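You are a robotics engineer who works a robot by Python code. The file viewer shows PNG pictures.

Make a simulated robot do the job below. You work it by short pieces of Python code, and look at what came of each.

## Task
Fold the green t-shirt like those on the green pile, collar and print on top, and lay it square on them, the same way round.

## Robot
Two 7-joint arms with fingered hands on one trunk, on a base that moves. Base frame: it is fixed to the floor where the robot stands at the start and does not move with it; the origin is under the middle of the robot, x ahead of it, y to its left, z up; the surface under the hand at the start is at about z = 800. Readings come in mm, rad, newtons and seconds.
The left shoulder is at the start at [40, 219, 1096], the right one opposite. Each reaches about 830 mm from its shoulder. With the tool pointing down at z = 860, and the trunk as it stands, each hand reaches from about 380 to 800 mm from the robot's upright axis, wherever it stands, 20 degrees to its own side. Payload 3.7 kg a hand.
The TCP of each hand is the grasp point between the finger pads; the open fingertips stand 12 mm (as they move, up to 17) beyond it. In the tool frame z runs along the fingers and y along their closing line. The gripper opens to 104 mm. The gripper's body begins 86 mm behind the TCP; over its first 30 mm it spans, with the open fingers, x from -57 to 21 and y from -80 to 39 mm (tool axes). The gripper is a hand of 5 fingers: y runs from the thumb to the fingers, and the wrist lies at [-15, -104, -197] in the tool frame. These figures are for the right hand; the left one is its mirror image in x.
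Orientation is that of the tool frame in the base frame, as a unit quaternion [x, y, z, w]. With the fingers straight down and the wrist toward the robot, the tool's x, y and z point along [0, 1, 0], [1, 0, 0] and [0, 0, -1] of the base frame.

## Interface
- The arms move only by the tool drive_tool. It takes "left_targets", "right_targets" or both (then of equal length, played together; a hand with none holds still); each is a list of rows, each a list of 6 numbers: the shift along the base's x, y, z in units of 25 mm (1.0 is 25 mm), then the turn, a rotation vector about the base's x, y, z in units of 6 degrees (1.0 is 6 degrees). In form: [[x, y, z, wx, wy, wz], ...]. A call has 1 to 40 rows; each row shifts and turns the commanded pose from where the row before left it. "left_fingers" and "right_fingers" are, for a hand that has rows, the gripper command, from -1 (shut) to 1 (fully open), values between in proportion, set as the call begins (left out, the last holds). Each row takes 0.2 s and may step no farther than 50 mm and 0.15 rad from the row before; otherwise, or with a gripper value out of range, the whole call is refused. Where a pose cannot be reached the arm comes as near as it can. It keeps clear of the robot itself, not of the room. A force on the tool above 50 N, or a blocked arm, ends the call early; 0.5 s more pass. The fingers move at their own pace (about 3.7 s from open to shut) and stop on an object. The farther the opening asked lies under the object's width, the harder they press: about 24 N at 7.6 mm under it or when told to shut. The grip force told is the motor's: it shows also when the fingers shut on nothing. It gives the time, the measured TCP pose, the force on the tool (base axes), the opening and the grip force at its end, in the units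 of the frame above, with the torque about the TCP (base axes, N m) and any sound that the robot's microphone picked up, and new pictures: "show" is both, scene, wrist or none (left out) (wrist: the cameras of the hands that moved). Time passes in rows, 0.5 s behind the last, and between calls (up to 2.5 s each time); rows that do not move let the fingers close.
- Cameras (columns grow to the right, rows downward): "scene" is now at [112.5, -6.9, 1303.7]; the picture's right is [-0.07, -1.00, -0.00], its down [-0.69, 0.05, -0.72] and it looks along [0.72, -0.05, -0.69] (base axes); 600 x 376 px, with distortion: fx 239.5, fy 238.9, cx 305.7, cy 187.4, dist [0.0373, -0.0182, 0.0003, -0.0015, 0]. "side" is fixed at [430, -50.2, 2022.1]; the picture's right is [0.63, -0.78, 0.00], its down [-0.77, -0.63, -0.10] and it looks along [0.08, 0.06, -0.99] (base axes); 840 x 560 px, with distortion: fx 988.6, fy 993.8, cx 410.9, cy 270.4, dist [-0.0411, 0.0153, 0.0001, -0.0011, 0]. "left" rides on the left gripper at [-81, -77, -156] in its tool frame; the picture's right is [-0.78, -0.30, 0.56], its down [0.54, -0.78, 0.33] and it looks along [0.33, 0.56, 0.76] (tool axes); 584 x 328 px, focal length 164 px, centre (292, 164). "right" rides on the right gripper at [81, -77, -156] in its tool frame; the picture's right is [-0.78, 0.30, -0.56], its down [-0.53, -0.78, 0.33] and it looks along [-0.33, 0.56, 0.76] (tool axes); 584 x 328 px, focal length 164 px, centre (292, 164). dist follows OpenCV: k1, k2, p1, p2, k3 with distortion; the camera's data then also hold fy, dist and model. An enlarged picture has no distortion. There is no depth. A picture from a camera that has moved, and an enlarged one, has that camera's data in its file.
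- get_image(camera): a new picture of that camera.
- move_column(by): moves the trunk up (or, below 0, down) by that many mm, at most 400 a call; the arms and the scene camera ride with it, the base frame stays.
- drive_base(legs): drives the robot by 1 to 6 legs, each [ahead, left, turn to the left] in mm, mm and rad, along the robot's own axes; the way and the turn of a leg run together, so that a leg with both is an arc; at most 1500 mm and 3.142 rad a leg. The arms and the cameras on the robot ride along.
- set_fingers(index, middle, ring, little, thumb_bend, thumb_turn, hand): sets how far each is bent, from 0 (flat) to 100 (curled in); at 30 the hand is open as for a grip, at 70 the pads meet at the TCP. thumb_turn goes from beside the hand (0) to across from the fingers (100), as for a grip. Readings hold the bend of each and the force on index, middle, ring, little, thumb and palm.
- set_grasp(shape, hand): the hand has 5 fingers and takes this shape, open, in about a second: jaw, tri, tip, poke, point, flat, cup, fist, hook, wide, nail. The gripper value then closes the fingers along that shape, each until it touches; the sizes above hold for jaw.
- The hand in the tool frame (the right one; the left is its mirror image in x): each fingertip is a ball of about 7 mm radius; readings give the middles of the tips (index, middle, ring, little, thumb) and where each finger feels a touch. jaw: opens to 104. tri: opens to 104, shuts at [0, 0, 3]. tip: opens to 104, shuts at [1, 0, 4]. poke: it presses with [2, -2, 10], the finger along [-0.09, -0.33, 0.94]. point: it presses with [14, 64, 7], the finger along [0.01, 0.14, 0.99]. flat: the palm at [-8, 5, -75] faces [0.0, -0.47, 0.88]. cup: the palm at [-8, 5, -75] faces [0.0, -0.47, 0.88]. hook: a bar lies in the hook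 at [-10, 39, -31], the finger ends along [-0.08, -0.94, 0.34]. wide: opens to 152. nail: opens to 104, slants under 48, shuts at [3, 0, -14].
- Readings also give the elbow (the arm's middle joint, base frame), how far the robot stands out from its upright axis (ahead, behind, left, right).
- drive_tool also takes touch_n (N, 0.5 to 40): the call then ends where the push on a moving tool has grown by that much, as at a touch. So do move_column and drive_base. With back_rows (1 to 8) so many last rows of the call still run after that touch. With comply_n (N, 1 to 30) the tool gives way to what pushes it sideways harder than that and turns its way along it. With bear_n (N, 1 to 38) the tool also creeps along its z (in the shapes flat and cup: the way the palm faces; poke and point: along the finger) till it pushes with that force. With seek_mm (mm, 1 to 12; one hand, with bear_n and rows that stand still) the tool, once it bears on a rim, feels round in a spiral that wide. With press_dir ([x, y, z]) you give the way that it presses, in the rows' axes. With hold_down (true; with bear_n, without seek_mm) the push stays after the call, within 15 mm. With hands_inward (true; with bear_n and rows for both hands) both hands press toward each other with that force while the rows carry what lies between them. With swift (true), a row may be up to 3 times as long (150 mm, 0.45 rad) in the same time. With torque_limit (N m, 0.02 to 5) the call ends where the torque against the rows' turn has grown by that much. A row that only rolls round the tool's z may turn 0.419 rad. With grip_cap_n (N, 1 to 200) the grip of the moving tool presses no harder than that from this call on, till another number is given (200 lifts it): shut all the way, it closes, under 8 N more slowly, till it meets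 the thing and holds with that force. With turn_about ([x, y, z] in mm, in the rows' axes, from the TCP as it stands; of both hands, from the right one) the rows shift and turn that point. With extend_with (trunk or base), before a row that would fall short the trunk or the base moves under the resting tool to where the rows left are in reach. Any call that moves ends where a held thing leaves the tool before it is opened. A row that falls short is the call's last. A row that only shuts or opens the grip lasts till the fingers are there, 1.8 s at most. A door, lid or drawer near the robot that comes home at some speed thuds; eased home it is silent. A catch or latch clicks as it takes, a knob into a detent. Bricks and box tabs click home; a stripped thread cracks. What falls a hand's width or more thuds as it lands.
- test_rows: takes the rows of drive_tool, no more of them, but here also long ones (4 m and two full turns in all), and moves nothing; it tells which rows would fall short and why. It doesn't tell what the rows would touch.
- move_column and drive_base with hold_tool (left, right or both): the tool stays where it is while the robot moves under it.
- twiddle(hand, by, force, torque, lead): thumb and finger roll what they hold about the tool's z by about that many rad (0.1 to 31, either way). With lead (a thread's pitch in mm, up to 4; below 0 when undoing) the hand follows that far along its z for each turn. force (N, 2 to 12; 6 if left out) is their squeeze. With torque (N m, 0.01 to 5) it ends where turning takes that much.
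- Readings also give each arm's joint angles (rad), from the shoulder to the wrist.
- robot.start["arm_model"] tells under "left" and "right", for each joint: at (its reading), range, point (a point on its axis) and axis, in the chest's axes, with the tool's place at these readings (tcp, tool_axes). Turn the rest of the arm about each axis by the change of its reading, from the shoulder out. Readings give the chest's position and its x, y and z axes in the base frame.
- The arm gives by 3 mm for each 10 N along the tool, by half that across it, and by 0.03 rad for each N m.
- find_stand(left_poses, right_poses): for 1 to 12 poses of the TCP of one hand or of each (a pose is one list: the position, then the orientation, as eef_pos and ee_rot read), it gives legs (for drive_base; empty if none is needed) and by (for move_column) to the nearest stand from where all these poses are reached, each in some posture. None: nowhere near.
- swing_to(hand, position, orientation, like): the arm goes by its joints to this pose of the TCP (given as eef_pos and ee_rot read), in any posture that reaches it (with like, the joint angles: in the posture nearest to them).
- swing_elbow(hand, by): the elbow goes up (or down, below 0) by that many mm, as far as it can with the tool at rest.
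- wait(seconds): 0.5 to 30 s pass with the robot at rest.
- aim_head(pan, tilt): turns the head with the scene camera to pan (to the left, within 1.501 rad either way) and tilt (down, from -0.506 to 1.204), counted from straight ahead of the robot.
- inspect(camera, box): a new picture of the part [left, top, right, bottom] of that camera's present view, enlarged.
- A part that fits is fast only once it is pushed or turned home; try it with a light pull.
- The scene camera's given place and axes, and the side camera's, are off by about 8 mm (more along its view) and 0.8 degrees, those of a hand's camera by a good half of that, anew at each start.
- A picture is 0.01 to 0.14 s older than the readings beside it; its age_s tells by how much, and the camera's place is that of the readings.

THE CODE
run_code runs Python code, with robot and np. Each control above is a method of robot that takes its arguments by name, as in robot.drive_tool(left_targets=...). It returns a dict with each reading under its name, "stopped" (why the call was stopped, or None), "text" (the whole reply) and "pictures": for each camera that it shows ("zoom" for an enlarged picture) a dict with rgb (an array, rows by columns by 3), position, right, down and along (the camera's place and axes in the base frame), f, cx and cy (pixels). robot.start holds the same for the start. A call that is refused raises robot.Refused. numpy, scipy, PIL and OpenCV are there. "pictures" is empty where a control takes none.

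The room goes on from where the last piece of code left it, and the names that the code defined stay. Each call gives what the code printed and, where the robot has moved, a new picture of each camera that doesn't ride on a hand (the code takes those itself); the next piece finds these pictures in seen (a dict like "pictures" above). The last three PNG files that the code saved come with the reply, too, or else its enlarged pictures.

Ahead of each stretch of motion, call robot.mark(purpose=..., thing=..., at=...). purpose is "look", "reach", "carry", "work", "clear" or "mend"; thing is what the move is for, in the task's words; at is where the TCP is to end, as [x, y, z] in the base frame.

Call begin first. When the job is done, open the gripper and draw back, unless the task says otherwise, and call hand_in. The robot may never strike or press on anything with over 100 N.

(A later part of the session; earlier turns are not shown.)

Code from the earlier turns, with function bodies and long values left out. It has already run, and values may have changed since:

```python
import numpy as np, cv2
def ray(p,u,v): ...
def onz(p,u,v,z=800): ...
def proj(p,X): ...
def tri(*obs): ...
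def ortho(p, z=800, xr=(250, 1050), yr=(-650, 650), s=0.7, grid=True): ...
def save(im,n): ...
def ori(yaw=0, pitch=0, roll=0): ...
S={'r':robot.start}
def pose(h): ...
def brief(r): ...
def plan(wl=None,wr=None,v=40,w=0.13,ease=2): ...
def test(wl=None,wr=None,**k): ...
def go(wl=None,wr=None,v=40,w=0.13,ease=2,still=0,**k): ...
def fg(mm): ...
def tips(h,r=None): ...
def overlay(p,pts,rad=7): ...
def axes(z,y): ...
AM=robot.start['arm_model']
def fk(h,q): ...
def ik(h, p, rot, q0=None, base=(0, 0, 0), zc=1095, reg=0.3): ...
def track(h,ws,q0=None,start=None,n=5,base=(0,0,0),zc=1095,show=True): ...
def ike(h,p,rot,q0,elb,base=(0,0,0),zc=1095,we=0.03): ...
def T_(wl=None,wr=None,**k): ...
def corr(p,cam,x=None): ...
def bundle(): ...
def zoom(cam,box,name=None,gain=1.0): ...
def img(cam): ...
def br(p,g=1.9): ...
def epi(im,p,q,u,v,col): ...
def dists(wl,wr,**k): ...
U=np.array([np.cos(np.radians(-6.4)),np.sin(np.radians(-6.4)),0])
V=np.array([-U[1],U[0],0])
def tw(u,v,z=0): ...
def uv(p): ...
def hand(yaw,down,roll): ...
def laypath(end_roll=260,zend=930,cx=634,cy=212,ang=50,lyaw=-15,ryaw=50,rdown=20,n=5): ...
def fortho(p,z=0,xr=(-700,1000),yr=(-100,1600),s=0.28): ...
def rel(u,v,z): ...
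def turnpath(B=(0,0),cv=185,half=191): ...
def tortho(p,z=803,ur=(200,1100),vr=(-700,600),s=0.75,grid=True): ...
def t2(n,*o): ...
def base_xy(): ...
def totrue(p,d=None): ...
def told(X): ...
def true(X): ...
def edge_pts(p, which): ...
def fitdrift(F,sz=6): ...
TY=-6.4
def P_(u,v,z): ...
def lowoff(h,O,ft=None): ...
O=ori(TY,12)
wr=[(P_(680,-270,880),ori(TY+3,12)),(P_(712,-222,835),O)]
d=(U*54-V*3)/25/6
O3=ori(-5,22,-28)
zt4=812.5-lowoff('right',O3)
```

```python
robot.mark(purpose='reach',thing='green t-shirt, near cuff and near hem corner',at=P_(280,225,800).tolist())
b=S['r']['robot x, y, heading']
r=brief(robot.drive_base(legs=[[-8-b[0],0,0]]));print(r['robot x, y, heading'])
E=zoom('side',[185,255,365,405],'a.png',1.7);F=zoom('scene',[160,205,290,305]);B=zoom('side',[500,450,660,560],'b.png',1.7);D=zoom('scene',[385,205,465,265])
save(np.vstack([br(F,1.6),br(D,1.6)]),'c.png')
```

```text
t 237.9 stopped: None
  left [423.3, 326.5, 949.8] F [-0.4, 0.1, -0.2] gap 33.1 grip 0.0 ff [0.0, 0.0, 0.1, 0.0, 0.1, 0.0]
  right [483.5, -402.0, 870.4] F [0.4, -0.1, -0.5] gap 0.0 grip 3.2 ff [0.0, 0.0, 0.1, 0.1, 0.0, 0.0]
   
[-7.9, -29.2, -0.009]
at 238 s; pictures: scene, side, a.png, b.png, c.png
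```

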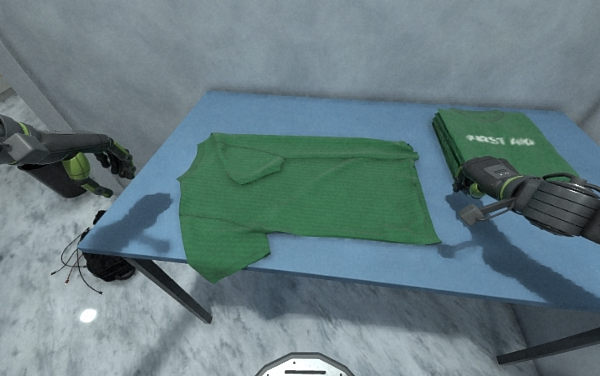

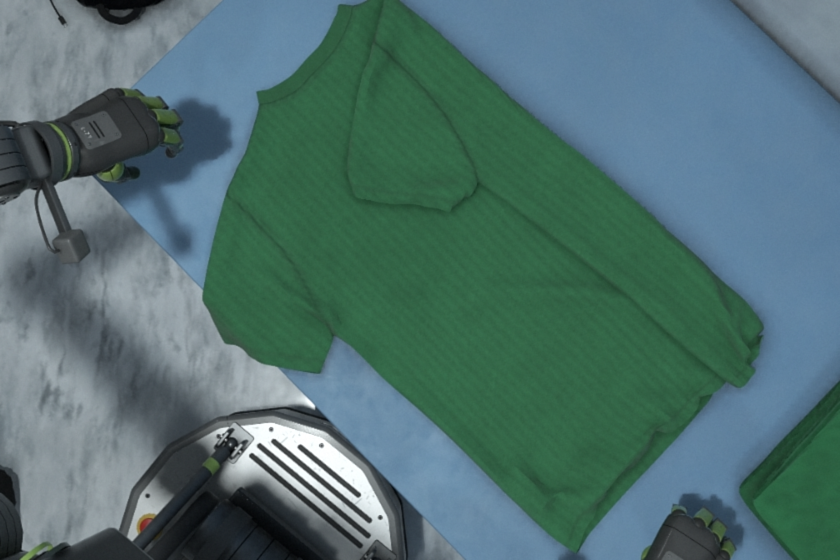

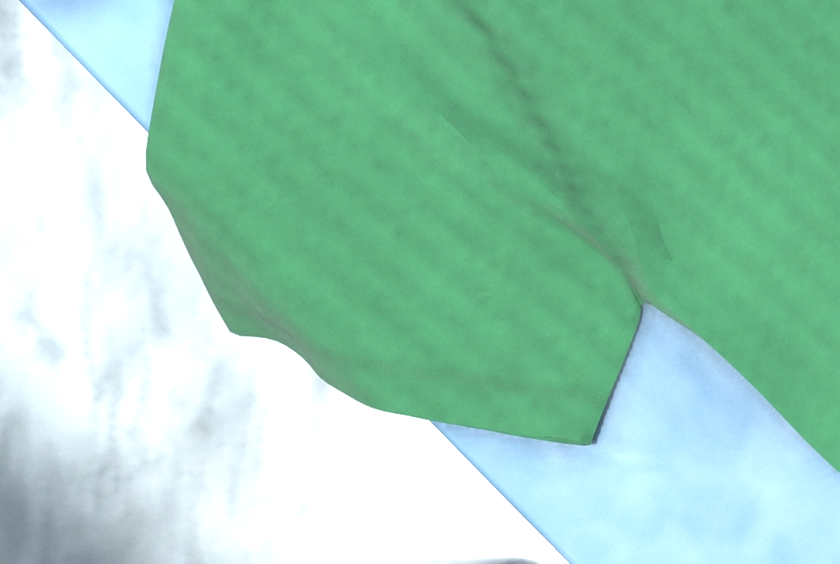

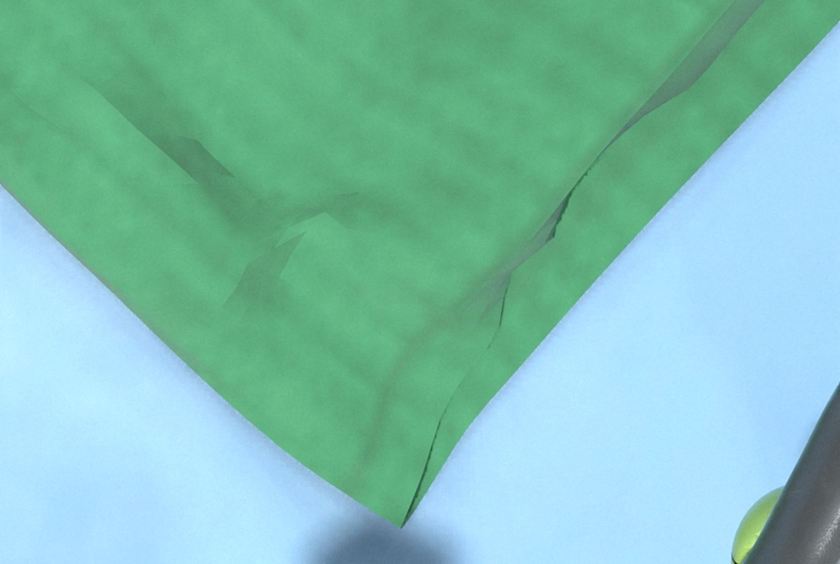

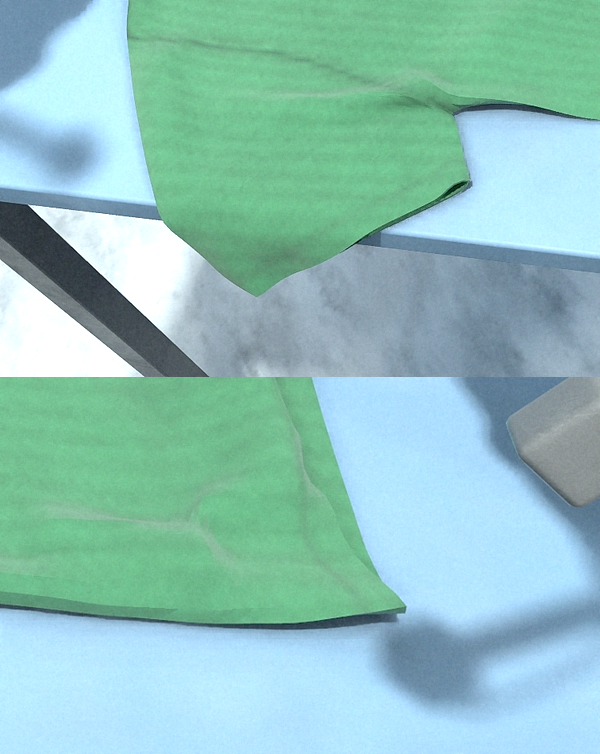

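```python
N1=zoom('side',[240,0,420,130]);N2=zoom('scene',[165,120,255,195])
save(br(N1,1.6),'a.png');save(br(N2,1.6),'b.png')
for X in fitdrift([((E,594,443),(F,471,181),808),((E,643,304),(F,456,112),807),((B,403,527),(D,405,230),814)],sz=3): print(X)
X,e=tri((E,232,331),(totrue(F),257,296));print('cuff corner',uv(X),e)
X,e=tri((E,148,170),(totrue(F),168,226));print('top edge at table edge',uv(X),e)
sde=zoom('side',[180,0,840,560])
im=tortho(img('side'),z=808,ur=(250,850),vr=(-330,430),s=1.5);save(im,'c.png')
```

```text
drift [4.7 4.3 0.6] rms 0.30815037708734905
[346.7  85.1 807.9]
[389.9 105.4 807.5]
[ 417.6 -284.7  812.5]
cuff corner [282.5 200.5 765.6] [0.04145705718793075, 0.04145705718807587]
top edge at table edge [303.4 252.9 797.2] [0.91174635456237, 0.9117463545622787]
at 238 s; pictures: a.png, b.png, c.png
```

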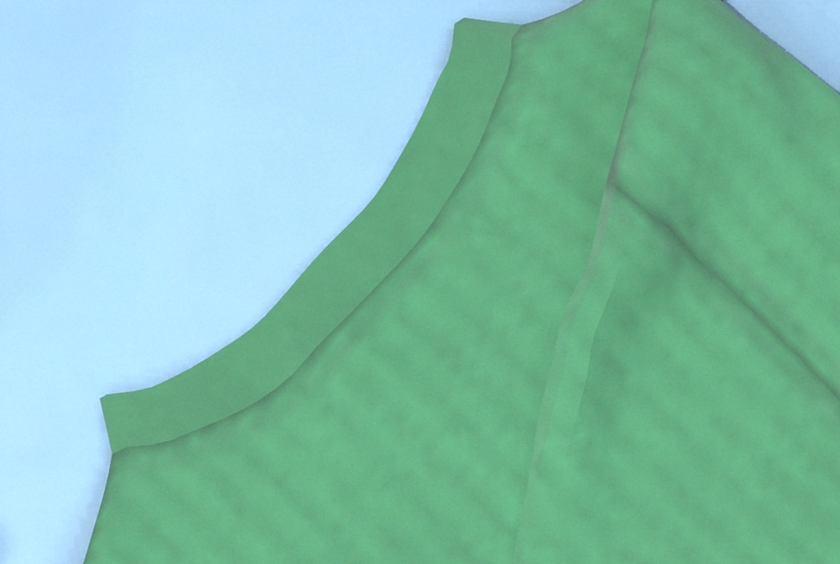

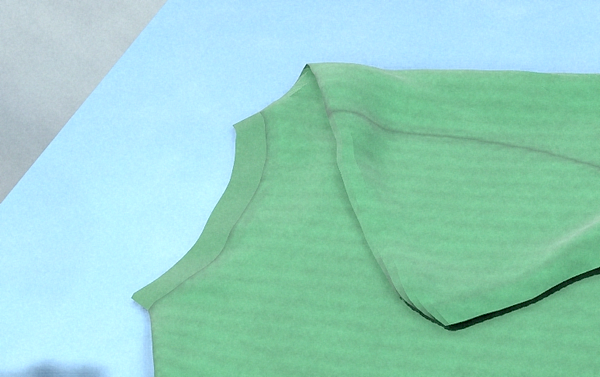

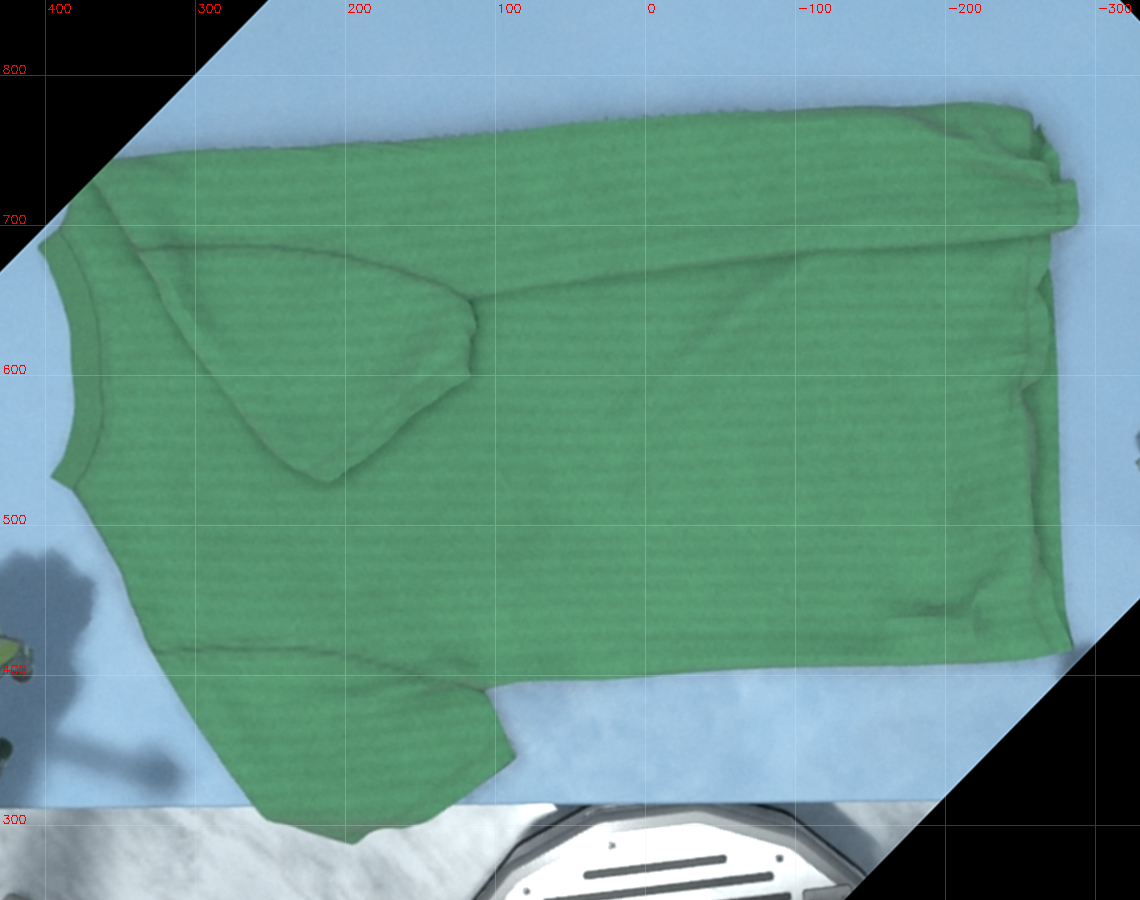

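```python
OLs=ori(TY-50,65);yt=OLs.apply([0,1,0]);zt_=OLs.apply([0,0,1])
def TH(u,v,z,half=42): return P_(u,v,z)+half*yt-3*zt_
ORn=ori(TY+10,10)
wl=[(P_(300,340,880),ori(TY-35,35)),(TH(268,285,765),OLs),(TH(285,258,753),OLs)]
wr=[(P_(470,-300,865),ori(5,14,-6)),(P_(430,-270,845),ORn),(P_(425,-264,832),ORn)]
t=T_(wl+[(TH(297,222,753),OLs),(TH(283,213,803),OLs),(TH(283,213,803,8),OLs),(P_(330,225,930),ori(TY-35,40)),(P_(485,235,1020),ori(TY-25,15)),(P_(690,245,830),ori(TY-15,0))],wr+[(P_(425,-264,818),ORn)]*3+[(P_(455,-262,865),ORn),(P_(510,-260,885),ORn),(P_(585,-255,825),ori(TY+5,-5))],v=30)
if 'every row' in t['text']:
    r=go(wl,wr,v=26,left_fingers=fg(70),right_fingers=fg(34));print(r['left_elbow'],[uv(true(x)) for x in tips('left')])
    WL=zoom('left',[220,110,400,290]);save(overlay(WL,list(tips('left'))+[P_(282.5,200.5,765.6),P_(303.4,252.9,797.2)]),'a.png')
    W=zoom('right',[210,130,380,280]);save(overlay(W,list(tips('right'))+[P_(417.6,-284.7,812.5)]),'b.png')
    F=zoom('scene',[110,215,270,320],'c.png',1.6)
```

```text
39 39 every row is in reach
t 243.8 stopped: stopped in row 14 (left hand): the arm was blocked; the commanded pose is now the measured one
  left [298.1, 236.4, 811.4] F [-1.8, 1.0, 0.5] gap 69.0 grip 0.0 ff [0.0, 0.0, 0.1, 0.1, 0.1, 0.0]
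  right [385.9, -317.9, 832.9] F [0.0, 0.2, -0.3] gap 31.3 grip 0.1 ff [0.0, 0.1, 0.1, 0.0, 0.0, 0.0]
   left joints allow a turn about the tool's z of: [0.0, 0.0] | right joints allow a turn about the tool's z of: [1.745, -4.014] | stops so far: 1 | stopped in row 14 (left hand): the arm was blocked; the commanded pose is now the measured one
[-99.9, 364.0, 818.1] [array([283. , 253.2, 845.4]), array([295.8, 263.5, 844.8]), array([306.5, 277.8, 847.1]), array([310.3, 294.5, 857.1]), array([257.9, 290.8, 772.9])]
at 244 s; pictures: scene, side, a.png, b.png, c.png
```

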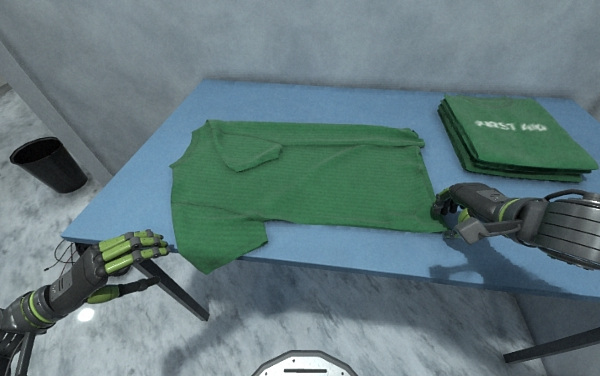

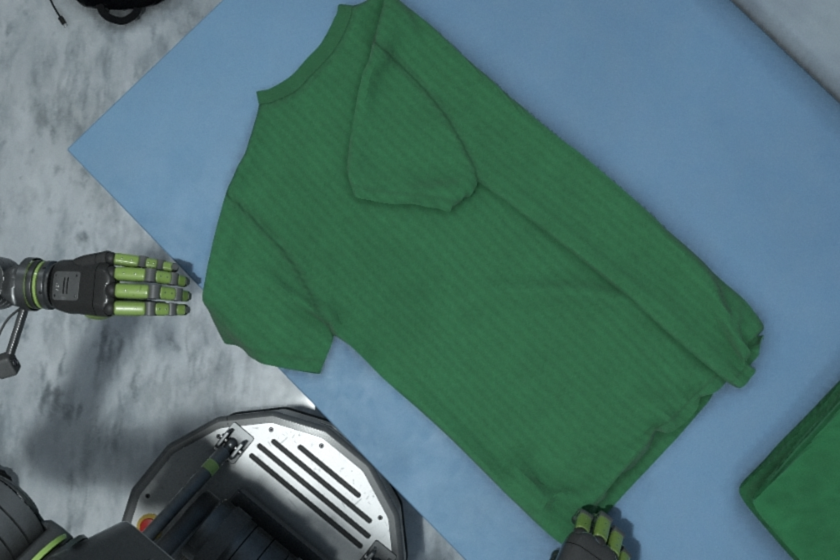

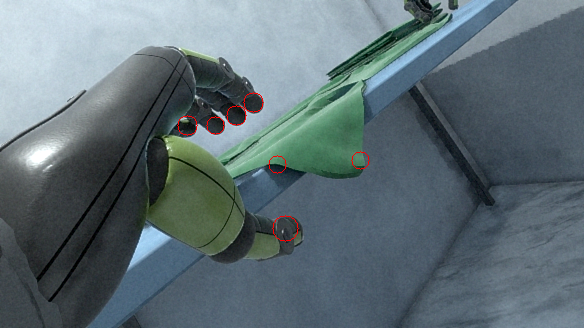

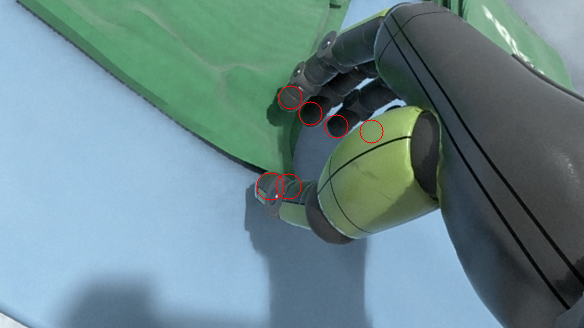

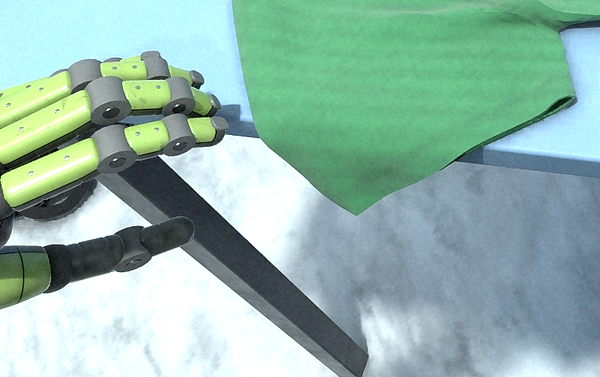

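```python
r=S['r'];print(r['text'])
np.set_printoptions(precision=2,suppress=True)
print(AM['left']['range'])
save(br(img('left'),1.5),'a.png');save(br(img('right'),1.5),'b.png')
```

```text
clock: 243.8
left_eef_pos: [298.1, 236.4, 811.4]
left_ee_rot: [0.833, 0.256, 0.145, 0.469]
left_force: [-1.8, 1.0, 0.5]
left_moment: [0.05, 0.01, 0.17]
left_finger_gap: 69.0
left_grasp_force: 0.0
left_shape: jaw
left_bend: [43.0, 43.0, 43.0, 43.0, 44.0, 99.0]
left_finger forces: [0.0, 0.0, 0.1, 0.1, 0.1, 0.0]
left_fingertips: [[-5.8, 42.0, 3.6], [10.7, 41.8, 4.5], [28.1, 41.8, 0.1], [42.0, 45.1, -13.6], [0.0, -43.3, 2.9]]
left_joint angles: [2.529, 2.587, -2.574, 2.018, 2.389, -1.143, -1.538]
left_elbow: [-99.9, 364.0, 818.1]
right_eef_pos: [385.9, -317.9, 832.9]
right_ee_rot: [0.685, 0.724, 0.059, 0.062]
right_force: [0.0, 0.2, -0.3]
right_moment: [-0.01, -0.03, -0.02]
right_finger_gap: 31.3
right_grasp_force: 0.1
right_shape: jaw
right_bend: [56.0, 57.0, 56.0, 57.0, 59.0, 100.0]
right_finger forces: [0.0, 0.1, 0.1, 0.0, 0.0, 0.0]
right_fingertips: [[5.6, 25.7, 3.8], [-10.7, 24.4, 4.6], [-27.7, 24.6, 0.9], [-43.4, 27.5, -11.7], [-0.2, -25.2, 2.2]]
right_joint angles: [2.377, 1.449, -2.573, 2.473, 0.688, -0.979, 1.237]
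right_elbow: [74.0, -565.9, 1068.0]
left joints allow a turn about the tool's z of: [0.0, 0.0]
right joints allow a turn about the tool's z of: [1.745, -4.014]
trunk travel left (down, up): [-281.0, 190.0]
robot x, y, heading: [-7.9, -29.2, -0.009]
stands out: [450.0, 410.0, 520.0, 600.0]
chest position: [-7.6, -32.3, 1043.5]
chest axes: [[0.9999, -0.01, 0.0009], [0.01, 0.9999, 0.0002], [-0.0009, -0.0002, 1.0]]
head pan, tilt: [0.002, 0.848]
stops so far: 1
stopped in row 14 (left hand): the arm was blocked; the commanded pose is now the measured one
[[-1.15192, 2.96706], [-0.40143, 2.56563], [-2.56563, 2.56563], [0.03491, 2.51327], [-2.86234, 2.86234], [-2.00713, 2.00713], [-3.00197, 3.00197]]
at 244 s; pictures: a.png, b.png
```

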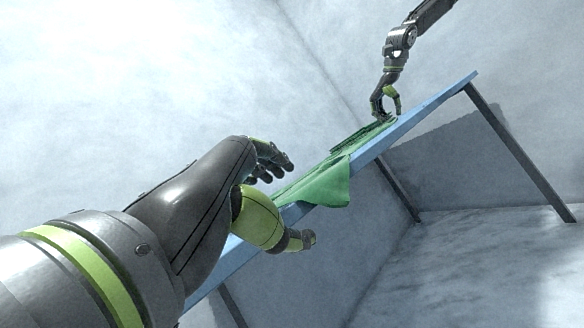

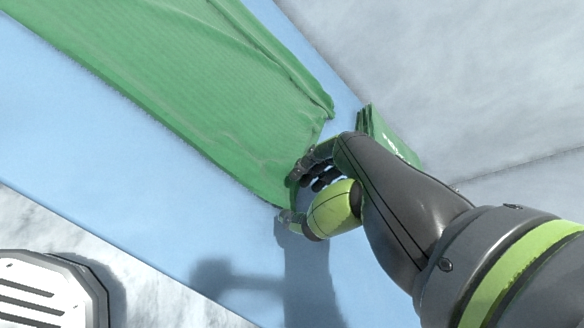

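```python
b=S['r']['robot x, y, heading'];bs=(b[0],b[1],np.degrees(b[2]));zc=S['r']['chest position'][2]
qn=np.array(S['r']['left_joint angles'])
def swivel(h,p,R,q0,dzs):
    q=q0.copy();e0=fk(h,q)[2][3]
    for el in dzs:
        q,e,pts=ike(h,p,R,q,np.array(el,float),bs,zc,we=0.05);print(el,q,round(e,1),pts[3].round())
    return q
p,R=pose('left')
q=swivel('left',p,R,qn,[[-90,430,-180],[-80,470,-120],[-50,510,-60],[0,530,0],[40,530,40]])
for nm,pp in (('under',TH(297,222,753)),('up',TH(283,213,803,8))):
    print(nm);q2,e,pts=ike('left',pp,OLs,q,np.array([20,530,-30.]),bs,zc);print(q2,round(e,1),pts[3].round())
```

```text
[-90, 430, -180] [ 2.44  2.52 -2.52  2.08  2.41 -1.08 -1.51] 22.8 [-115.  387.  842.]
[-80, 470, -120] [ 2.44  2.52 -2.52  2.08  2.41 -1.08 -1.51] 22.8 [-115.  387.  842.]
[-50, 510, -60] [ 2.44  2.52 -2.52  2.08  2.41 -1.08 -1.51] 22.8 [-115.  387.  842.]
[0, 530, 0] [ 2.44  2.52 -2.52  2.08  2.41 -1.08 -1.51] 22.8 [-115.  387.  842.]
[40, 530, 40] [ 2.44  2.52 -2.52  2.08  2.41 -1.08 -1.51] 22.8 [-115.  387.  842.]
under
[ 2.39  2.52 -2.52  2.26  2.31 -0.93 -1.4 ] 89.6 [-125.  387.  849.]
up
[ 2.34  2.52 -2.52  2.27  2.39 -0.93 -1.47] 66.9 [-134.  387.  857.]
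at 244 s; pictures: none, as the robot has not moved
```

```python
p=img('side'); save(br(p,1.0),'side.png') if False else None
```

```text
at 244 s; pictures: none, as the robot has not moved
```

```python
ps=img('side'); save(br(ps,1.2),'side.png')
save(tortho(ps,803,(200,1100),(-800,550),0.85),'ortho.png')
pc=img('scene'); save(cv2.resize(br(pc,1.2),None,fx=1.8,fy=1.8,interpolation=cv2.INTER_CUBIC),'scene.png')
print(S['r']['text'])
```

```text
clock: 243.8
left_eef_pos: [298.1, 236.4, 811.4]
left_ee_rot: [0.833, 0.256, 0.145, 0.469]
left_force: [-1.8, 1.0, 0.5]
left_moment: [0.05, 0.01, 0.17]
left_finger_gap: 69.0
left_grasp_force: 0.0
left_shape: jaw
left_bend: [43.0, 43.0, 43.0, 43.0, 44.0, 99.0]
left_finger forces: [0.0, 0.0, 0.1, 0.1, 0.1, 0.0]
left_fingertips: [[-5.8, 42.0, 3.6], [10.7, 41.8, 4.5], [28.1, 41.8, 0.1], [42.0, 45.1, -13.6], [0.0, -43.3, 2.9]]
left_joint angles: [2.529, 2.587, -2.574, 2.018, 2.389, -1.143, -1.538]
left_elbow: [-99.9, 364.0, 818.1]
right_eef_pos: [385.9, -317.9, 832.9]
right_ee_rot: [0.685, 0.724, 0.059, 0.062]
right_force: [0.0, 0.2, -0.3]
right_moment: [-0.01, -0.03, -0.02]
right_finger_gap: 31.3
right_grasp_force: 0.1
right_shape: jaw
right_bend: [56.0, 57.0, 56.0, 57.0, 59.0, 100.0]
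right_finger forces: [0.0, 0.1, 0.1, 0.0, 0.0, 0.0]
right_fingertips: [[5.6, 25.7, 3.8], [-10.7, 24.4, 4.6], [-27.7, 24.6, 0.9], [-43.4, 27.5, -11.7], [-0.2, -25.2, 2.2]]
right_joint angles: [2.377, 1.449, -2.573, 2.473, 0.688, -0.979, 1.237]
right_elbow: [74.0, -565.9, 1068.0]
left joints allow a turn about the tool's z of: [0.0, 0.0]
right joints allow a turn about the tool's z of: [1.745, -4.014]
trunk travel left (down, up): [-281.0, 190.0]
robot x, y, heading: [-7.9, -29.2, -0.009]
stands out: [450.0, 410.0, 520.0, 600.0]
chest position: [-7.6, -32.3, 1043.5]
chest axes: [[0.9999, -0.01, 0.0009], [0.01, 0.9999, 0.0002], [-0.0009, -0.0002, 1.0]]
head pan, tilt: [0.002, 0.848]
stops so far: 1
stopped in row 14 (left hand): the arm was blocked; the commanded pose is now the measured one
at 244 s; pictures: side.png, ortho.png, scene.png
```

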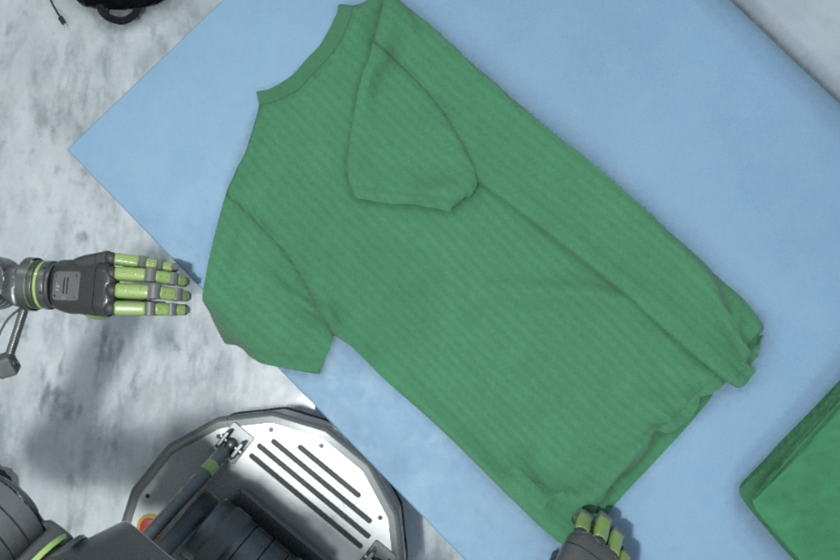

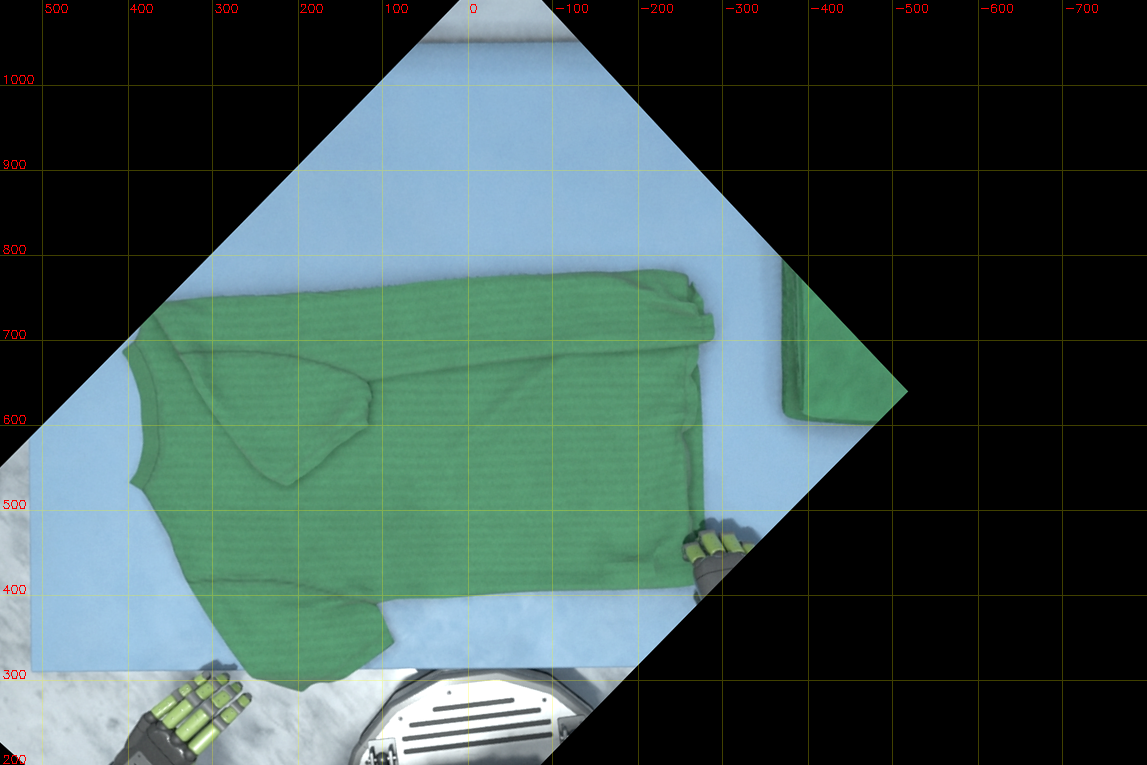

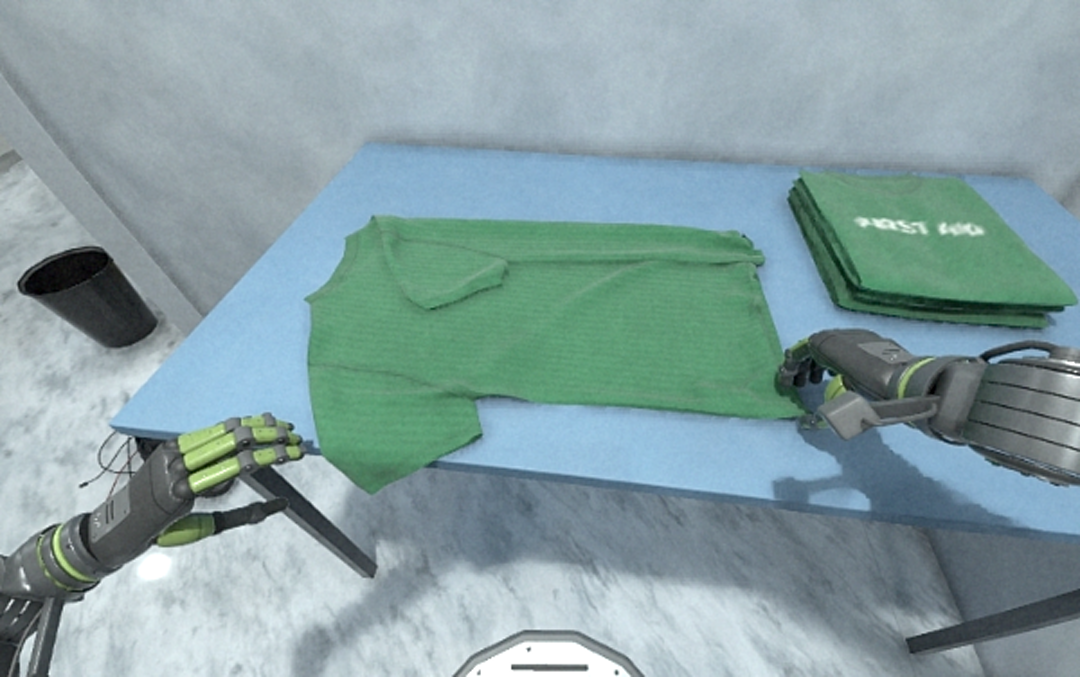

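```python
print(np.array(AM['left']['range'])); print(np.array(AM['right']['range']))
pl=img('left'); save(cv2.resize(overlay(pl,list(tips('left'))),None,fx=1.8,fy=1.8,interpolation=cv2.INTER_CUBIC),'l.png')
b0=(-7.6,-32.3,np.degrees(-0.01))
q0=np.array(S['r']['left_joint angles'])
pL,RL=pose('left')
print(ik('left',pL,RL,q0,b0,1043.5)[:2])
import itertools,time
t0=time.time()
res=[]
for zc,yaw,pit,rol in itertools.product([960,1043,1120,1200],[-80,-65,-50,-35],[30,45,60],[-30,0,30]):
    O=ori(TY+yaw,pit,rol)
    ys=O.apply([0,1,0])
    th=P_(293,220,760)
    p=th-O.apply([0,-35,3])
    q,e,pts=ik('left',p,O,q0,b0,zc)
    res.append((zc,yaw,pit,rol,e,np.array([ys@U,ys@V,ys[2]]),q))
print(time.time()-t0)
for r in res:
    if r[4]<2: print(r[:4],'%.1f'%r[4],r[5].round(2),r[6].round(2))
```

```text
[[-1.15  2.97]
 [-0.4   2.57]
 [-2.57  2.57]
 [ 0.03  2.51]
 [-2.86  2.86]
 [-2.01  2.01]
 [-3.    3.  ]]
[[-1.15  2.97]
 [-0.4   2.57]
 [-2.57  2.57]
 [ 0.03  2.51]
 [-2.86  2.86]
 [-2.01  2.01]
 [-3.    3.  ]]
(array([ 2.44,  2.52, -2.52,  2.07,  2.42, -1.09, -1.52]), 20.97821832684447)
3.0818498134613037
(960, -80, 30, -30) 0.0 [ 0.4  -0.81  0.43] [ 1.58  1.29 -1.87  1.87  2.81 -1.06 -1.15]
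(960, -80, 30, 0) 0.0 [ 0.15 -0.85  0.5 ] [ 2.22  1.45 -2.49  2.14  2.76 -0.79 -1.56]
(960, -80, 30, 30) 0.0 [-0.1  -0.9   0.43] [ 2.29  1.78 -2.52  2.36  2.4  -0.68 -1.79]
(960, -80, 45, -30) 0.0 [ 0.47 -0.63  0.61] [ 0.55  1.31 -0.82  1.86  2.81 -1.08 -1.17]
(960, -65, 30, -30) 0.0 [ 0.59 -0.68  0.43] [ 1.67  1.43 -1.98  2.01  2.81 -0.81 -1.09]
(960, -65, 30, 0) 0.0 [ 0.37 -0.78  0.5 ] [ 2.29  1.63 -2.52  2.28  2.45 -0.59 -1.21]
(960, -50, 30, -30) 0.0 [ 0.75 -0.5   0.43] [ 2.19  1.58 -2.52  2.16  2.72 -0.56 -0.95]
(960, -35, 30, -30) 0.0 [ 0.85 -0.29  0.43] [ 2.19  1.78 -2.48  2.32  2.2  -0.37 -0.43]
(1043, -80, 30, -30) 0.0 [ 0.4  -0.81  0.43] [ 1.32  1.21 -1.82  1.75  2.81 -1.02 -1.35]
(1043, -80, 30, 0) 0.0 [ 0.15 -0.85  0.5 ] [ 1.62  1.39 -2.15  2.04  2.81 -0.72 -1.84]
(1043, -65, 30, -30) 0.0 [ 0.59 -0.68  0.43] [ 1.1   1.35 -1.62  1.89  2.81 -0.78 -1.3 ]
(1043, -35, 30, 0) 0.0 [ 0.71 -0.5   0.5 ] [ 1.82  1.6  -2.52  2.44  2.54  0.24 -1.43]
(1120, -80, 30, -30) 0.0 [ 0.4  -0.81  0.43] [ 1.08  1.1  -1.74  1.58  2.81 -1.02 -1.51]
(1120, -50, 30, 0) 0.0 [ 0.56 -0.66  0.5 ] [ 1.59  1.34 -2.52  2.14  1.14  0.35 -0.14]
(1120, -50, 30, 30) 0.0 [ 0.37 -0.82  0.43] [ 1.38  1.31 -2.48  2.29  1.78  0.62 -1.4 ]
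(1120, -35, 30, 0) 0.0 [ 0.71 -0.5   0.5 ] [ 1.47  1.35 -2.47  2.25  1.89  0.51 -0.84]
(1120, -35, 30, 30) 0.0 [ 0.57 -0.7   0.43] [ 1.21  1.21 -2.39  2.36  2.11  0.97 -1.65]
(1200, -80, 30, 30) 0.0 [-0.1  -0.9   0.43] [ 0.16  1.2  -1.03  1.82  2.81 -0.58 -2.78]
(1200, -65, 30, 0) 0.0 [ 0.37 -0.78  0.5 ] [ 0.36  1.19 -1.18  1.78  2.81 -0.51 -2.13]
(1200, -65, 30, 30) 0.0 [ 0.14 -0.89  0.43] [ 1.26  1.1  -2.52  1.93  1.25  0.69 -0.92]
at 244 s; pictures: l.png
```

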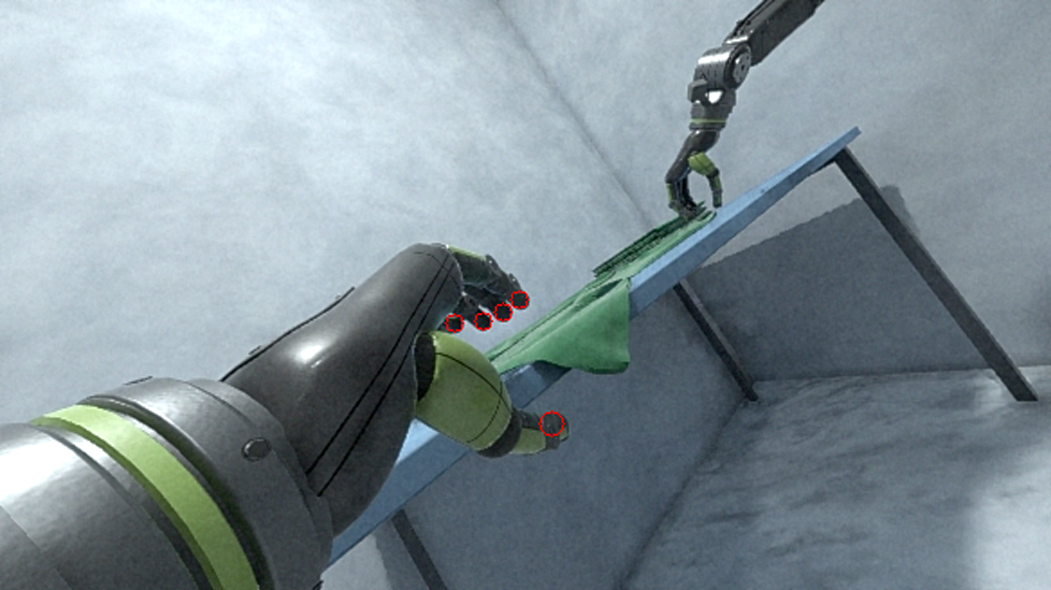

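```python
print(AM['left']['at'],AM['right']['at'])
t0=time.time()
res=[]
for bx,by,bw,zc in itertools.product([0,-60],[0,-80,-160],[-15,0,15],[900,970,1043,1120]):
  for yaw,pit,rol in [(-50,65,0),(-65,60,0),(-65,50,0),(-50,50,0),(-35,60,0)]:
    O=ori(TY+yaw,pit,rol)
    th=P_(293,220,760)
    p=th-O.apply([0,-35,3])
    q,e,pts=ik('left',p,O,q0,(b0[0]+bx,b0[1]+by,b0[2]+bw),zc)
    res.append((bx,by,bw,zc,yaw,pit,e,q,pts[3]))
print(time.time()-t0)
for r in res:
    if r[6]<2: print(r[:6],'%.1f'%r[6],r[7].round(2),r[8].round())
```

```text
2.32  2.38 -1.89  1.81  2.61 -1.55 -1.23] [  1. 274. 748.]
(0, -160, -15, 900, -50, 50) 0.0 [ 2.17  2.52 -1.81  1.97  2.59 -1.29 -1.24] [-50. 257. 757.]
(0, -160, -15, 970, -65, 60) 0.0 [ 2.39  2.47 -2.13  1.65  2.66 -1.63 -1.49] [ -4. 254. 790.]
(0, -160, -15, 970, -65, 50) 0.0 [ 2.32  2.43 -2.07  1.74  2.56 -1.57 -1.44] [ -8. 264. 807.]
(0, -160, -15, 970, -50, 50) 0.0 [ 2.07  2.52 -2.02  1.89  2.66 -1.24 -1.55] [-62. 259. 844.]
(0, -160, -15, 1043, -65, 60) 0.0 [ 2.45  2.48 -2.3   1.49  2.6  -1.69 -1.68] [  5. 246. 848.]
(0, -160, -15, 1043, -65, 50) 0.0 [ 2.37  2.45 -2.25  1.6   2.5  -1.59 -1.64] [ -4. 257. 867.]
(0, -160, -15, 1043, -50, 50) 0.0 [ 2.14  2.52 -2.24  1.76  2.63 -1.26 -1.75] [-54. 255. 899.]
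(0, -160, -15, 1120, -65, 60) 0.0 [ 2.58  2.49 -2.47  1.24  2.51 -1.78 -1.88] [ 29. 235. 905.]
(0, -160, -15, 1120, -65, 50) 0.0 [ 2.47  2.46 -2.45  1.4   2.44 -1.63 -1.84] [ 13. 247. 924.]
(0, -160, -15, 1120, -50, 50) 0.0 [ 2.27  2.52 -2.44  1.55  2.6  -1.32 -1.93] [-34. 247. 948.]
(0, -160, 0, 900, -50, 65) 0.0 [ 2.63  2.35 -2.32  1.86  2.65 -1.24 -1.33] [-57. 263. 708.]
(0, -160, 0, 900, -65, 60) 0.0 [ 2.75  2.17 -2.48  1.7   2.71 -1.45 -1.34] [-14. 297. 740.]
(0, -160, 0, 900, -65, 50) 0.0 [ 2.68  2.08 -2.42  1.76  2.63 -1.41 -1.29] [-15. 311. 767.]
(0, -160, 0, 900, -50, 50) 0.0 [ 2.53  2.22 -2.24  1.94  2.5  -1.19 -1.18] [-57. 290. 747.]
(0, -160, 0, 900, -35, 60) 0.0 [ 2.48  2.44 -2.19  2.08  2.48 -0.96 -1.23] [-100.  244.  710.]
(0, -160, 0, 970, -50, 65) 0.0 [ 2.66  2.43 -2.45  1.74  2.6  -1.33 -1.49] [-59. 245. 758.]
(0, -160, 0, 970, -65, 50) 0.0 [ 2.9   2.33 -2.52  1.68  2.36 -1.59 -1.27] [  1. 265. 762.]
(0, -160, 0, 970, -50, 50) 0.0 [ 2.55  2.3  -2.4   1.86  2.46 -1.21 -1.37] [-64. 274. 796.]
(0, -160, 0, 970, -35, 60) 0.0 [ 2.48  2.52 -2.35  1.97  2.49 -1.02 -1.45] [-106.  226.  765.]
(0, -160, 0, 1043, -50, 50) 0.0 [ 2.69  2.45 -2.52  1.73  2.3  -1.34 -1.47] [-55. 239. 823.]
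(-60, 0, -15, 900, -50, 65) 0.0 [ 2.39  2.52 -2.31  2.29  2.55 -0.76 -1.37] [-73. 402. 709.]
(-60, 0, -15, 900, -65, 60) 0.0 [ 2.55  2.37 -2.35  2.13  2.53 -1.03 -1.25] [-16. 421. 712.]
(-60, 0, -15, 900, -65, 50) 0.0 [ 2.49  2.26 -2.28  2.18  2.42 -0.99 -1.1 ] [ -5. 443. 742.]
(-60, 0, -15, 900, -50, 50) 0.0 [ 2.34  2.36 -2.19  2.36  2.23 -0.73 -0.96] [-50. 434. 743.]
(-60, 0, -15, 970, -50, 65) 0.0 [ 2.34  2.52 -2.5   2.15  2.69 -0.81 -1.73] [-82. 403. 785.]
(-60, 0, -15, 970, -65, 60) 0.0 [ 2.57  2.47 -2.5   2.02  2.48 -1.11 -1.43] [-29. 400. 760.]
(-60, 0, -15, 970, -65, 50) 0.0 [ 2.5   2.35 -2.46  2.1   2.37 -1.03 -1.3 ] [-20. 425. 789.]
(-60, 0, -15, 970, -50, 50) 0.0 [ 2.37  2.47 -2.4   2.27  2.23 -0.76 -1.21] [-67. 411. 788.]
(-60, 0, -15, 970, -35, 60) 0.0 [ 2.14  2.52 -2.5   2.36  2.81 -0.41 -1.93] [-113.  411.  821.]
(-60, 0, 15, 900, -50, 65) 0.0 [ 0.44  1.01 -0.58  2.01  2.81 -0.55 -1.62] [-63. 467. 747.]
(-60, 0, 15, 900, -65, 60) 0.0 [ 0.76  0.99 -0.83  1.81  2.81 -0.85 -1.53] [-16. 473. 775.]
(-60, 0, 15, 900, -65, 50) 0.0 [ 1.09  1.07 -1.18  1.85  2.81 -0.77 -1.47] [ -5. 489. 830.]
(-60, 0, 15, 900, -50, 50) 0.0 [ 1.07  1.19 -1.21  2.06  2.81 -0.4  -1.46] [-38. 498. 841.]
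(-60, 0, 15, 900, -35, 60) 0.0 [ 1.85  1.2  -2.29  2.23  1.49  0.55 -0.12] [-33. 502. 924.]
(-60, 0, 15, 970, -65, 60) 0.0 [ 0.64  0.94 -0.86  1.71  2.81 -0.92 -1.7 ] [-21. 461. 818.]
(-60, 0, 15, 970, -65, 50) 0.0 [ 0.93  1.02 -1.17  1.77  2.81 -0.8  -1.65] [ -6. 480. 869.]
(-60, 0, 15, 970, -50, 50) 0.0 [ 0.78  1.12 -1.08  1.98  2.81 -0.44 -1.66] [-42. 487. 868.]
(-60, 0, 15, 970, -35, 60) 0.0 [ 1.64  1.11 -2.31  2.12  1.41  0.72 -0.17] [ -4. 497. 968.]
(-60, 0, 15, 1043, -50, 50) 0.0 [ 1.7   0.87 -2.52  1.84  1.07  0.8   0.21] [  62.  471. 1055.]
(-60, -80, -15, 900, -50, 65) 0.0 [ 2.39  2.52 -2.14  2.06  2.64 -1.03 -1.37] [-74. 324. 712.]
(-60, -80, -15, 900, -65, 60) 0.0 [ 2.52  2.36 -2.2   1.91  2.62 -1.28 -1.28] [-19. 347. 720.]
(-60, -80, -15, 900, -65, 50) 0.0 [ 2.46  2.28 -2.13  1.96  2.51 -1.26 -1.18] [-14. 362. 742.]
(-60, -80, -15, 900, -50, 50) 0.0 [ 2.35  2.41 -2.03  2.14  2.39 -1.01 -1.08] [-60. 346. 735.]
(-60, -80, -15, 900, -35, 60) 0.0 [ 2.05  2.52 -2.06  2.27  2.79 -0.61 -1.57] [-126.  340.  779.]
(-60, -80, -15, 970, -50, 65) 0.0 [ 2.34  2.52 -2.33  1.94  2.73 -1.07 -1.66] [-82. 325. 788.]
(-60, -80, -15, 970, -65, 60) 0.0 [ 2.54  2.42 -2.35  1.8   2.58 -1.35 -1.46] [-27. 332. 773.]
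(-60, -80, -15, 970, -65, 50) 0.0 [ 2.47  2.35 -2.3   1.88  2.47 -1.28 -1.37] [-26. 349. 796.]
(-60, -80, -15, 970, -50, 50) 0.0 [ 2.37  2.49 -2.22  2.06  2.37 -1.03 -1.3 ] [-73. 329. 788.]
(-60, -80, -15, 1043, -50, 65) 0.8 [ 2.39  2.52 -2.52  1.76  2.76 -1.14 -1.88] [-73. 320. 850.]
(-60, -80, -15, 1043, -65, 60) 0.0 [ 2.6   2.48 -2.5   1.64  2.52 -1.43 -1.63] [-24. 315. 826.]
(-60, -80, -15, 1043, -65, 50) 0.0 [ 2.52  2.41 -2.47  1.75  2.42 -1.32 -1.56] [-27. 334. 849.]
(-60, -80, -15, 1043, -50, 50) 0.0 [ 2.37  2.52 -2.41  1.92  2.41 -1.03 -1.56] [-75. 322. 853.]
(-60, -80, 0, 900, -50, 50) 0.0 [ 2.52  1.93 -2.52  2.05  2.66 -0.74 -1.34] [-71. 408. 808.]
(-60, -80, 0, 900, -35, 60) 0.0 [ 2.58  2.27 -2.52  2.21  2.4  -0.57 -1.22] [-115.  358.  726.]
(-60, -80, 15, 900, -65, 60) 0.0 [ 0.69  1.02 -0.67  1.61  2.81 -1.12 -1.5 ] [-31. 397. 775.]
(-60, -80, 15, 900, -65, 50) 0.0 [ 0.98  1.12 -1.    1.66  2.81 -1.04 -1.48] [-26. 413. 825.]
(-60, -80, 15, 900, -50, 50) 0.0 [ 0.83  1.25 -0.9   1.88  2.81 -0.69 -1.47] [-69. 420. 832.]
(-60, -80, 15, 970, -65, 60) 0.0 [ 0.61  0.97 -0.72  1.51  2.81 -1.18 -1.67] [-32. 386. 823.]
(-60, -80, 15, 970, -65, 50) 0.0 [ 0.85  1.07 -1.02  1.58  2.81 -1.06 -1.65] [-25. 405. 869.]
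(-60, -80, 15, 970, -50, 50) 0.0 [ 0.62  1.18 -0.84  1.81  2.81 -0.72 -1.64] [-70. 410. 868.]
(-60, -160, -15, 900, -50, 65) 0.0 [ 2.46  2.47 -2.03  1.78  2.65 -1.29 -1.33] [-52. 250. 709.]
(-60, -160, -15, 900, -65, 60) 0.0 [ 2.52  2.29 -2.11  1.62  2.68 -1.52 -1.31] [ -6. 278. 735.]
(-60, -160, -15, 900, -65, 50) 0.0 [ 2.46  2.24 -2.04  1.68  2.57 -1.5  -1.25] [ -5. 289. 753.]
(-60, -160, -15, 900, -50, 50) 0.0 [ 2.36  2.38 -1.94  1.86  2.48 -1.25 -1.17] [-51. 273. 742.]
(-60, -160, -15, 900, -35, 60) 0.0 [ 2.13  2.52 -1.96  2.01  2.76 -0.89 -1.47] [-116.  258.  764.]
(-60, -160, -15, 970, -50, 65) 0.0 [ 2.47  2.52 -2.18  1.67  2.65 -1.35 -1.53] [-57. 239. 769.]
(-60, -160, -15, 970, -65, 60) 0.0 [ 2.55  2.34 -2.26  1.52  2.64 -1.58 -1.49] [-10. 268. 789.]
(-60, -160, -15, 970, -65, 50) 0.0 [ 2.47  2.29 -2.21  1.61  2.54 -1.51 -1.44] [-13. 280. 809.]
(-60, -160, -15, 970, -50, 50) 0.0 [ 2.38  2.44 -2.1   1.79  2.46 -1.26 -1.37] [-60. 260. 796.]
(-60, -160, -15, 1043, -50, 65) 0.0 [ 2.51  2.52 -2.36  1.49  2.67 -1.42 -1.75] [-50. 236. 835.]
(-60, -160, -15, 1043, -65, 60) 0.0 [ 2.63  2.38 -2.43  1.35  2.58 -1.65 -1.67] [ -1. 255. 844.]
(-60, -160, -15, 1043, -65, 50) 0.0 [ 2.54  2.33 -2.39  1.47  2.49 -1.54 -1.63] [ -9. 269. 864.]
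(-60, -160, -15, 1043, -50, 50) 0.0 [ 2.43  2.48 -2.28  1.65  2.44 -1.29 -1.57] [-58. 248. 852.]
(-60, -160, -15, 1120, -65, 60) 0.0 [ 2.82  2.46 -2.52  1.08  2.4  -1.8  -1.81] [ 27. 227. 889.]
(-60, -160, -15, 1120, -65, 50) 0.0 [ 2.71  2.41 -2.52  1.25  2.34 -1.65 -1.77] [ 10. 242. 905.]
(-60, -160, -15, 1120, -50, 50) 0.0 [ 2.54  2.51 -2.44  1.45  2.41 -1.35 -1.76] [-43. 233. 907.]
(-60, -160, 0, 900, -50, 65) 0.5 [ 2.92  2.32 -2.52  1.73  2.53 -1.22 -1.27] [-55. 267. 694.]
(-60, -160, 0, 900, -50, 50) 0.0 [ 2.73  2.07 -2.49  1.8   2.53 -1.1  -1.24] [-66. 312. 766.]
(-60, -160, 0, 900, -35, 60) 0.0 [ 2.64  2.3  -2.38  1.97  2.46 -0.86 -1.24] [-109.  273.  716.]
(-60, -160, 0, 970, -35, 60) 0.0 [ 2.69  2.42 -2.51  1.86  2.43 -0.95 -1.41] [-111.  245.  755.]
(-60, -160, 15, 900, -65, 50) 0.0 [ 0.97  1.12 -0.92  1.4   2.81 -1.31 -1.5 ] [-27. 333. 825.]
(-60, -160, 15, 900, -50, 50) 0.0 [ 0.72  1.25 -0.72  1.64  2.81 -0.97 -1.48] [-77. 339. 827.]
(-60, -160, 15, 970, -65, 50) 0.0 [ 0.86  1.07 -0.96  1.32  2.81 -1.33 -1.66] [-23. 325. 872.]
(-60, -160, 15, 970, -50, 50) 0.0 [ 0.58  1.18 -0.71  1.56  2.81 -0.99 -1.64] [-75. 330. 868.]
at 244 s; pictures: none, as the robot has not moved
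```

```python
np.set_printoptions(precision=2,suppress=True,linewidth=160)
print(AM['left']['at'],AM['right']['at'])
def alt(q,sh,wr):
    q=np.array(q,float)
    if sh: q[0]-=np.pi*np.sign(q[0]-0.9); q[1]=np.pi-q[1]; q[2]-=np.pi*np.sign(q[2])
    if wr: q[4]-=np.pi*np.sign(q[4]); q[5]=-q[5]; q[6]-=np.pi*np.sign(q[6])
    return q
for sh in (0,1):
  for wr in (0,1):
    qa=alt(q0,sh,wr);q,e,pts=ik('left',pL,RL,qa,b0,1043.5)
    print(sh,wr,qa,q,round(e,1),pts[3].round())
    for yaw,pit in [(-50,65),(-65,60),(-50,50)]:
        O=ori(TY+yaw,pit);p=P_(293,220,760)-O.apply([0,-35,3])
        q,e,pts=ik('left',p,O,qa,b0,1043.5);print('     ',yaw,pit,q,round(e,1),pts[3].round())
```

```text
[1.77291, 0.51836, -1.11666, 1.42227, 1.15104, -1.72351, 0.78679] [2.0368, 0.85015, -1.34146, 1.91777, -1.65719, 1.69454, -2.08776]
0 0 [ 2.53  2.59 -2.57  2.02  2.39 -1.14 -1.54] [ 2.44  2.52 -2.52  2.07  2.42 -1.09 -1.52] 21.0 [-114.  384.  842.]
      -50 65 [ 2.38  2.52 -2.52  2.25  2.33 -0.94 -1.43] 84.3 [-127.  384.  852.]
      -65 60 [ 2.53  2.52 -2.52  2.19  2.25 -1.18 -1.32] 88.7 [-97. 384. 830.]
      -50 50 [ 2.44  2.52 -2.52  2.32  2.05 -0.95 -1.17] 70.7 [-115.  384.  842.]
0 1 [ 2.53  2.59 -2.57  2.02 -0.75  1.14  1.6 ] [ 2.44  2.52 -2.52  2.07 -0.72  1.09  1.62] 21.0 [-114.  384.  842.]
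      -50 65 [ 2.38  2.52 -2.52  2.25 -0.81  0.94  1.71] 84.3 [-126.  384.  852.]
      -65 60 [ 2.53  2.52 -2.52  2.19 -0.89  1.18  1.82] 88.8 [-96. 384. 830.]
      -50 50 [ 2.44  2.52 -2.52  2.32 -1.09  0.95  1.97] 70.7 [-115.  384.  842.]
1 0 [-0.61  0.55  0.57  2.02  2.39 -1.14 -1.54] [-0.6   0.56  0.56  2.01  2.39 -1.14 -1.54] 0.0 [-101.  365.  818.]
      -50 65 [-0.48  0.43  0.34  2.01  2.3  -1.07 -1.62] 0.0 [-82. 326. 782.]
      -65 60 [-0.33  0.6   0.25  1.91  2.31 -1.24 -1.53] 0.0 [-32. 369. 792.]
      -50 50 [-0.52  0.63  0.3   2.16  2.09 -0.86 -1.36] 0.0 [-75. 379. 815.]
1 1 [-0.61  0.55  0.57  2.02 -0.75  1.14  1.6 ] [-0.6   0.56  0.56  2.01 -0.75  1.14  1.6 ] 0.0 [-101.  366.  817.]
      -50 65 [-0.48  0.43  0.34  2.01 -0.84  1.07  1.52] 0.0 [-82. 326. 782.]
      -65 60 [-0.33  0.6   0.25  1.91 -0.83  1.24  1.62] 0.0 [-32. 369. 792.]
      -50 50 [-0.52  0.63  0.3   2.16 -1.05  0.86  1.78] 0.0 [-75. 379. 815.]
at 244 s; pictures: none, as the robot has not moved
```

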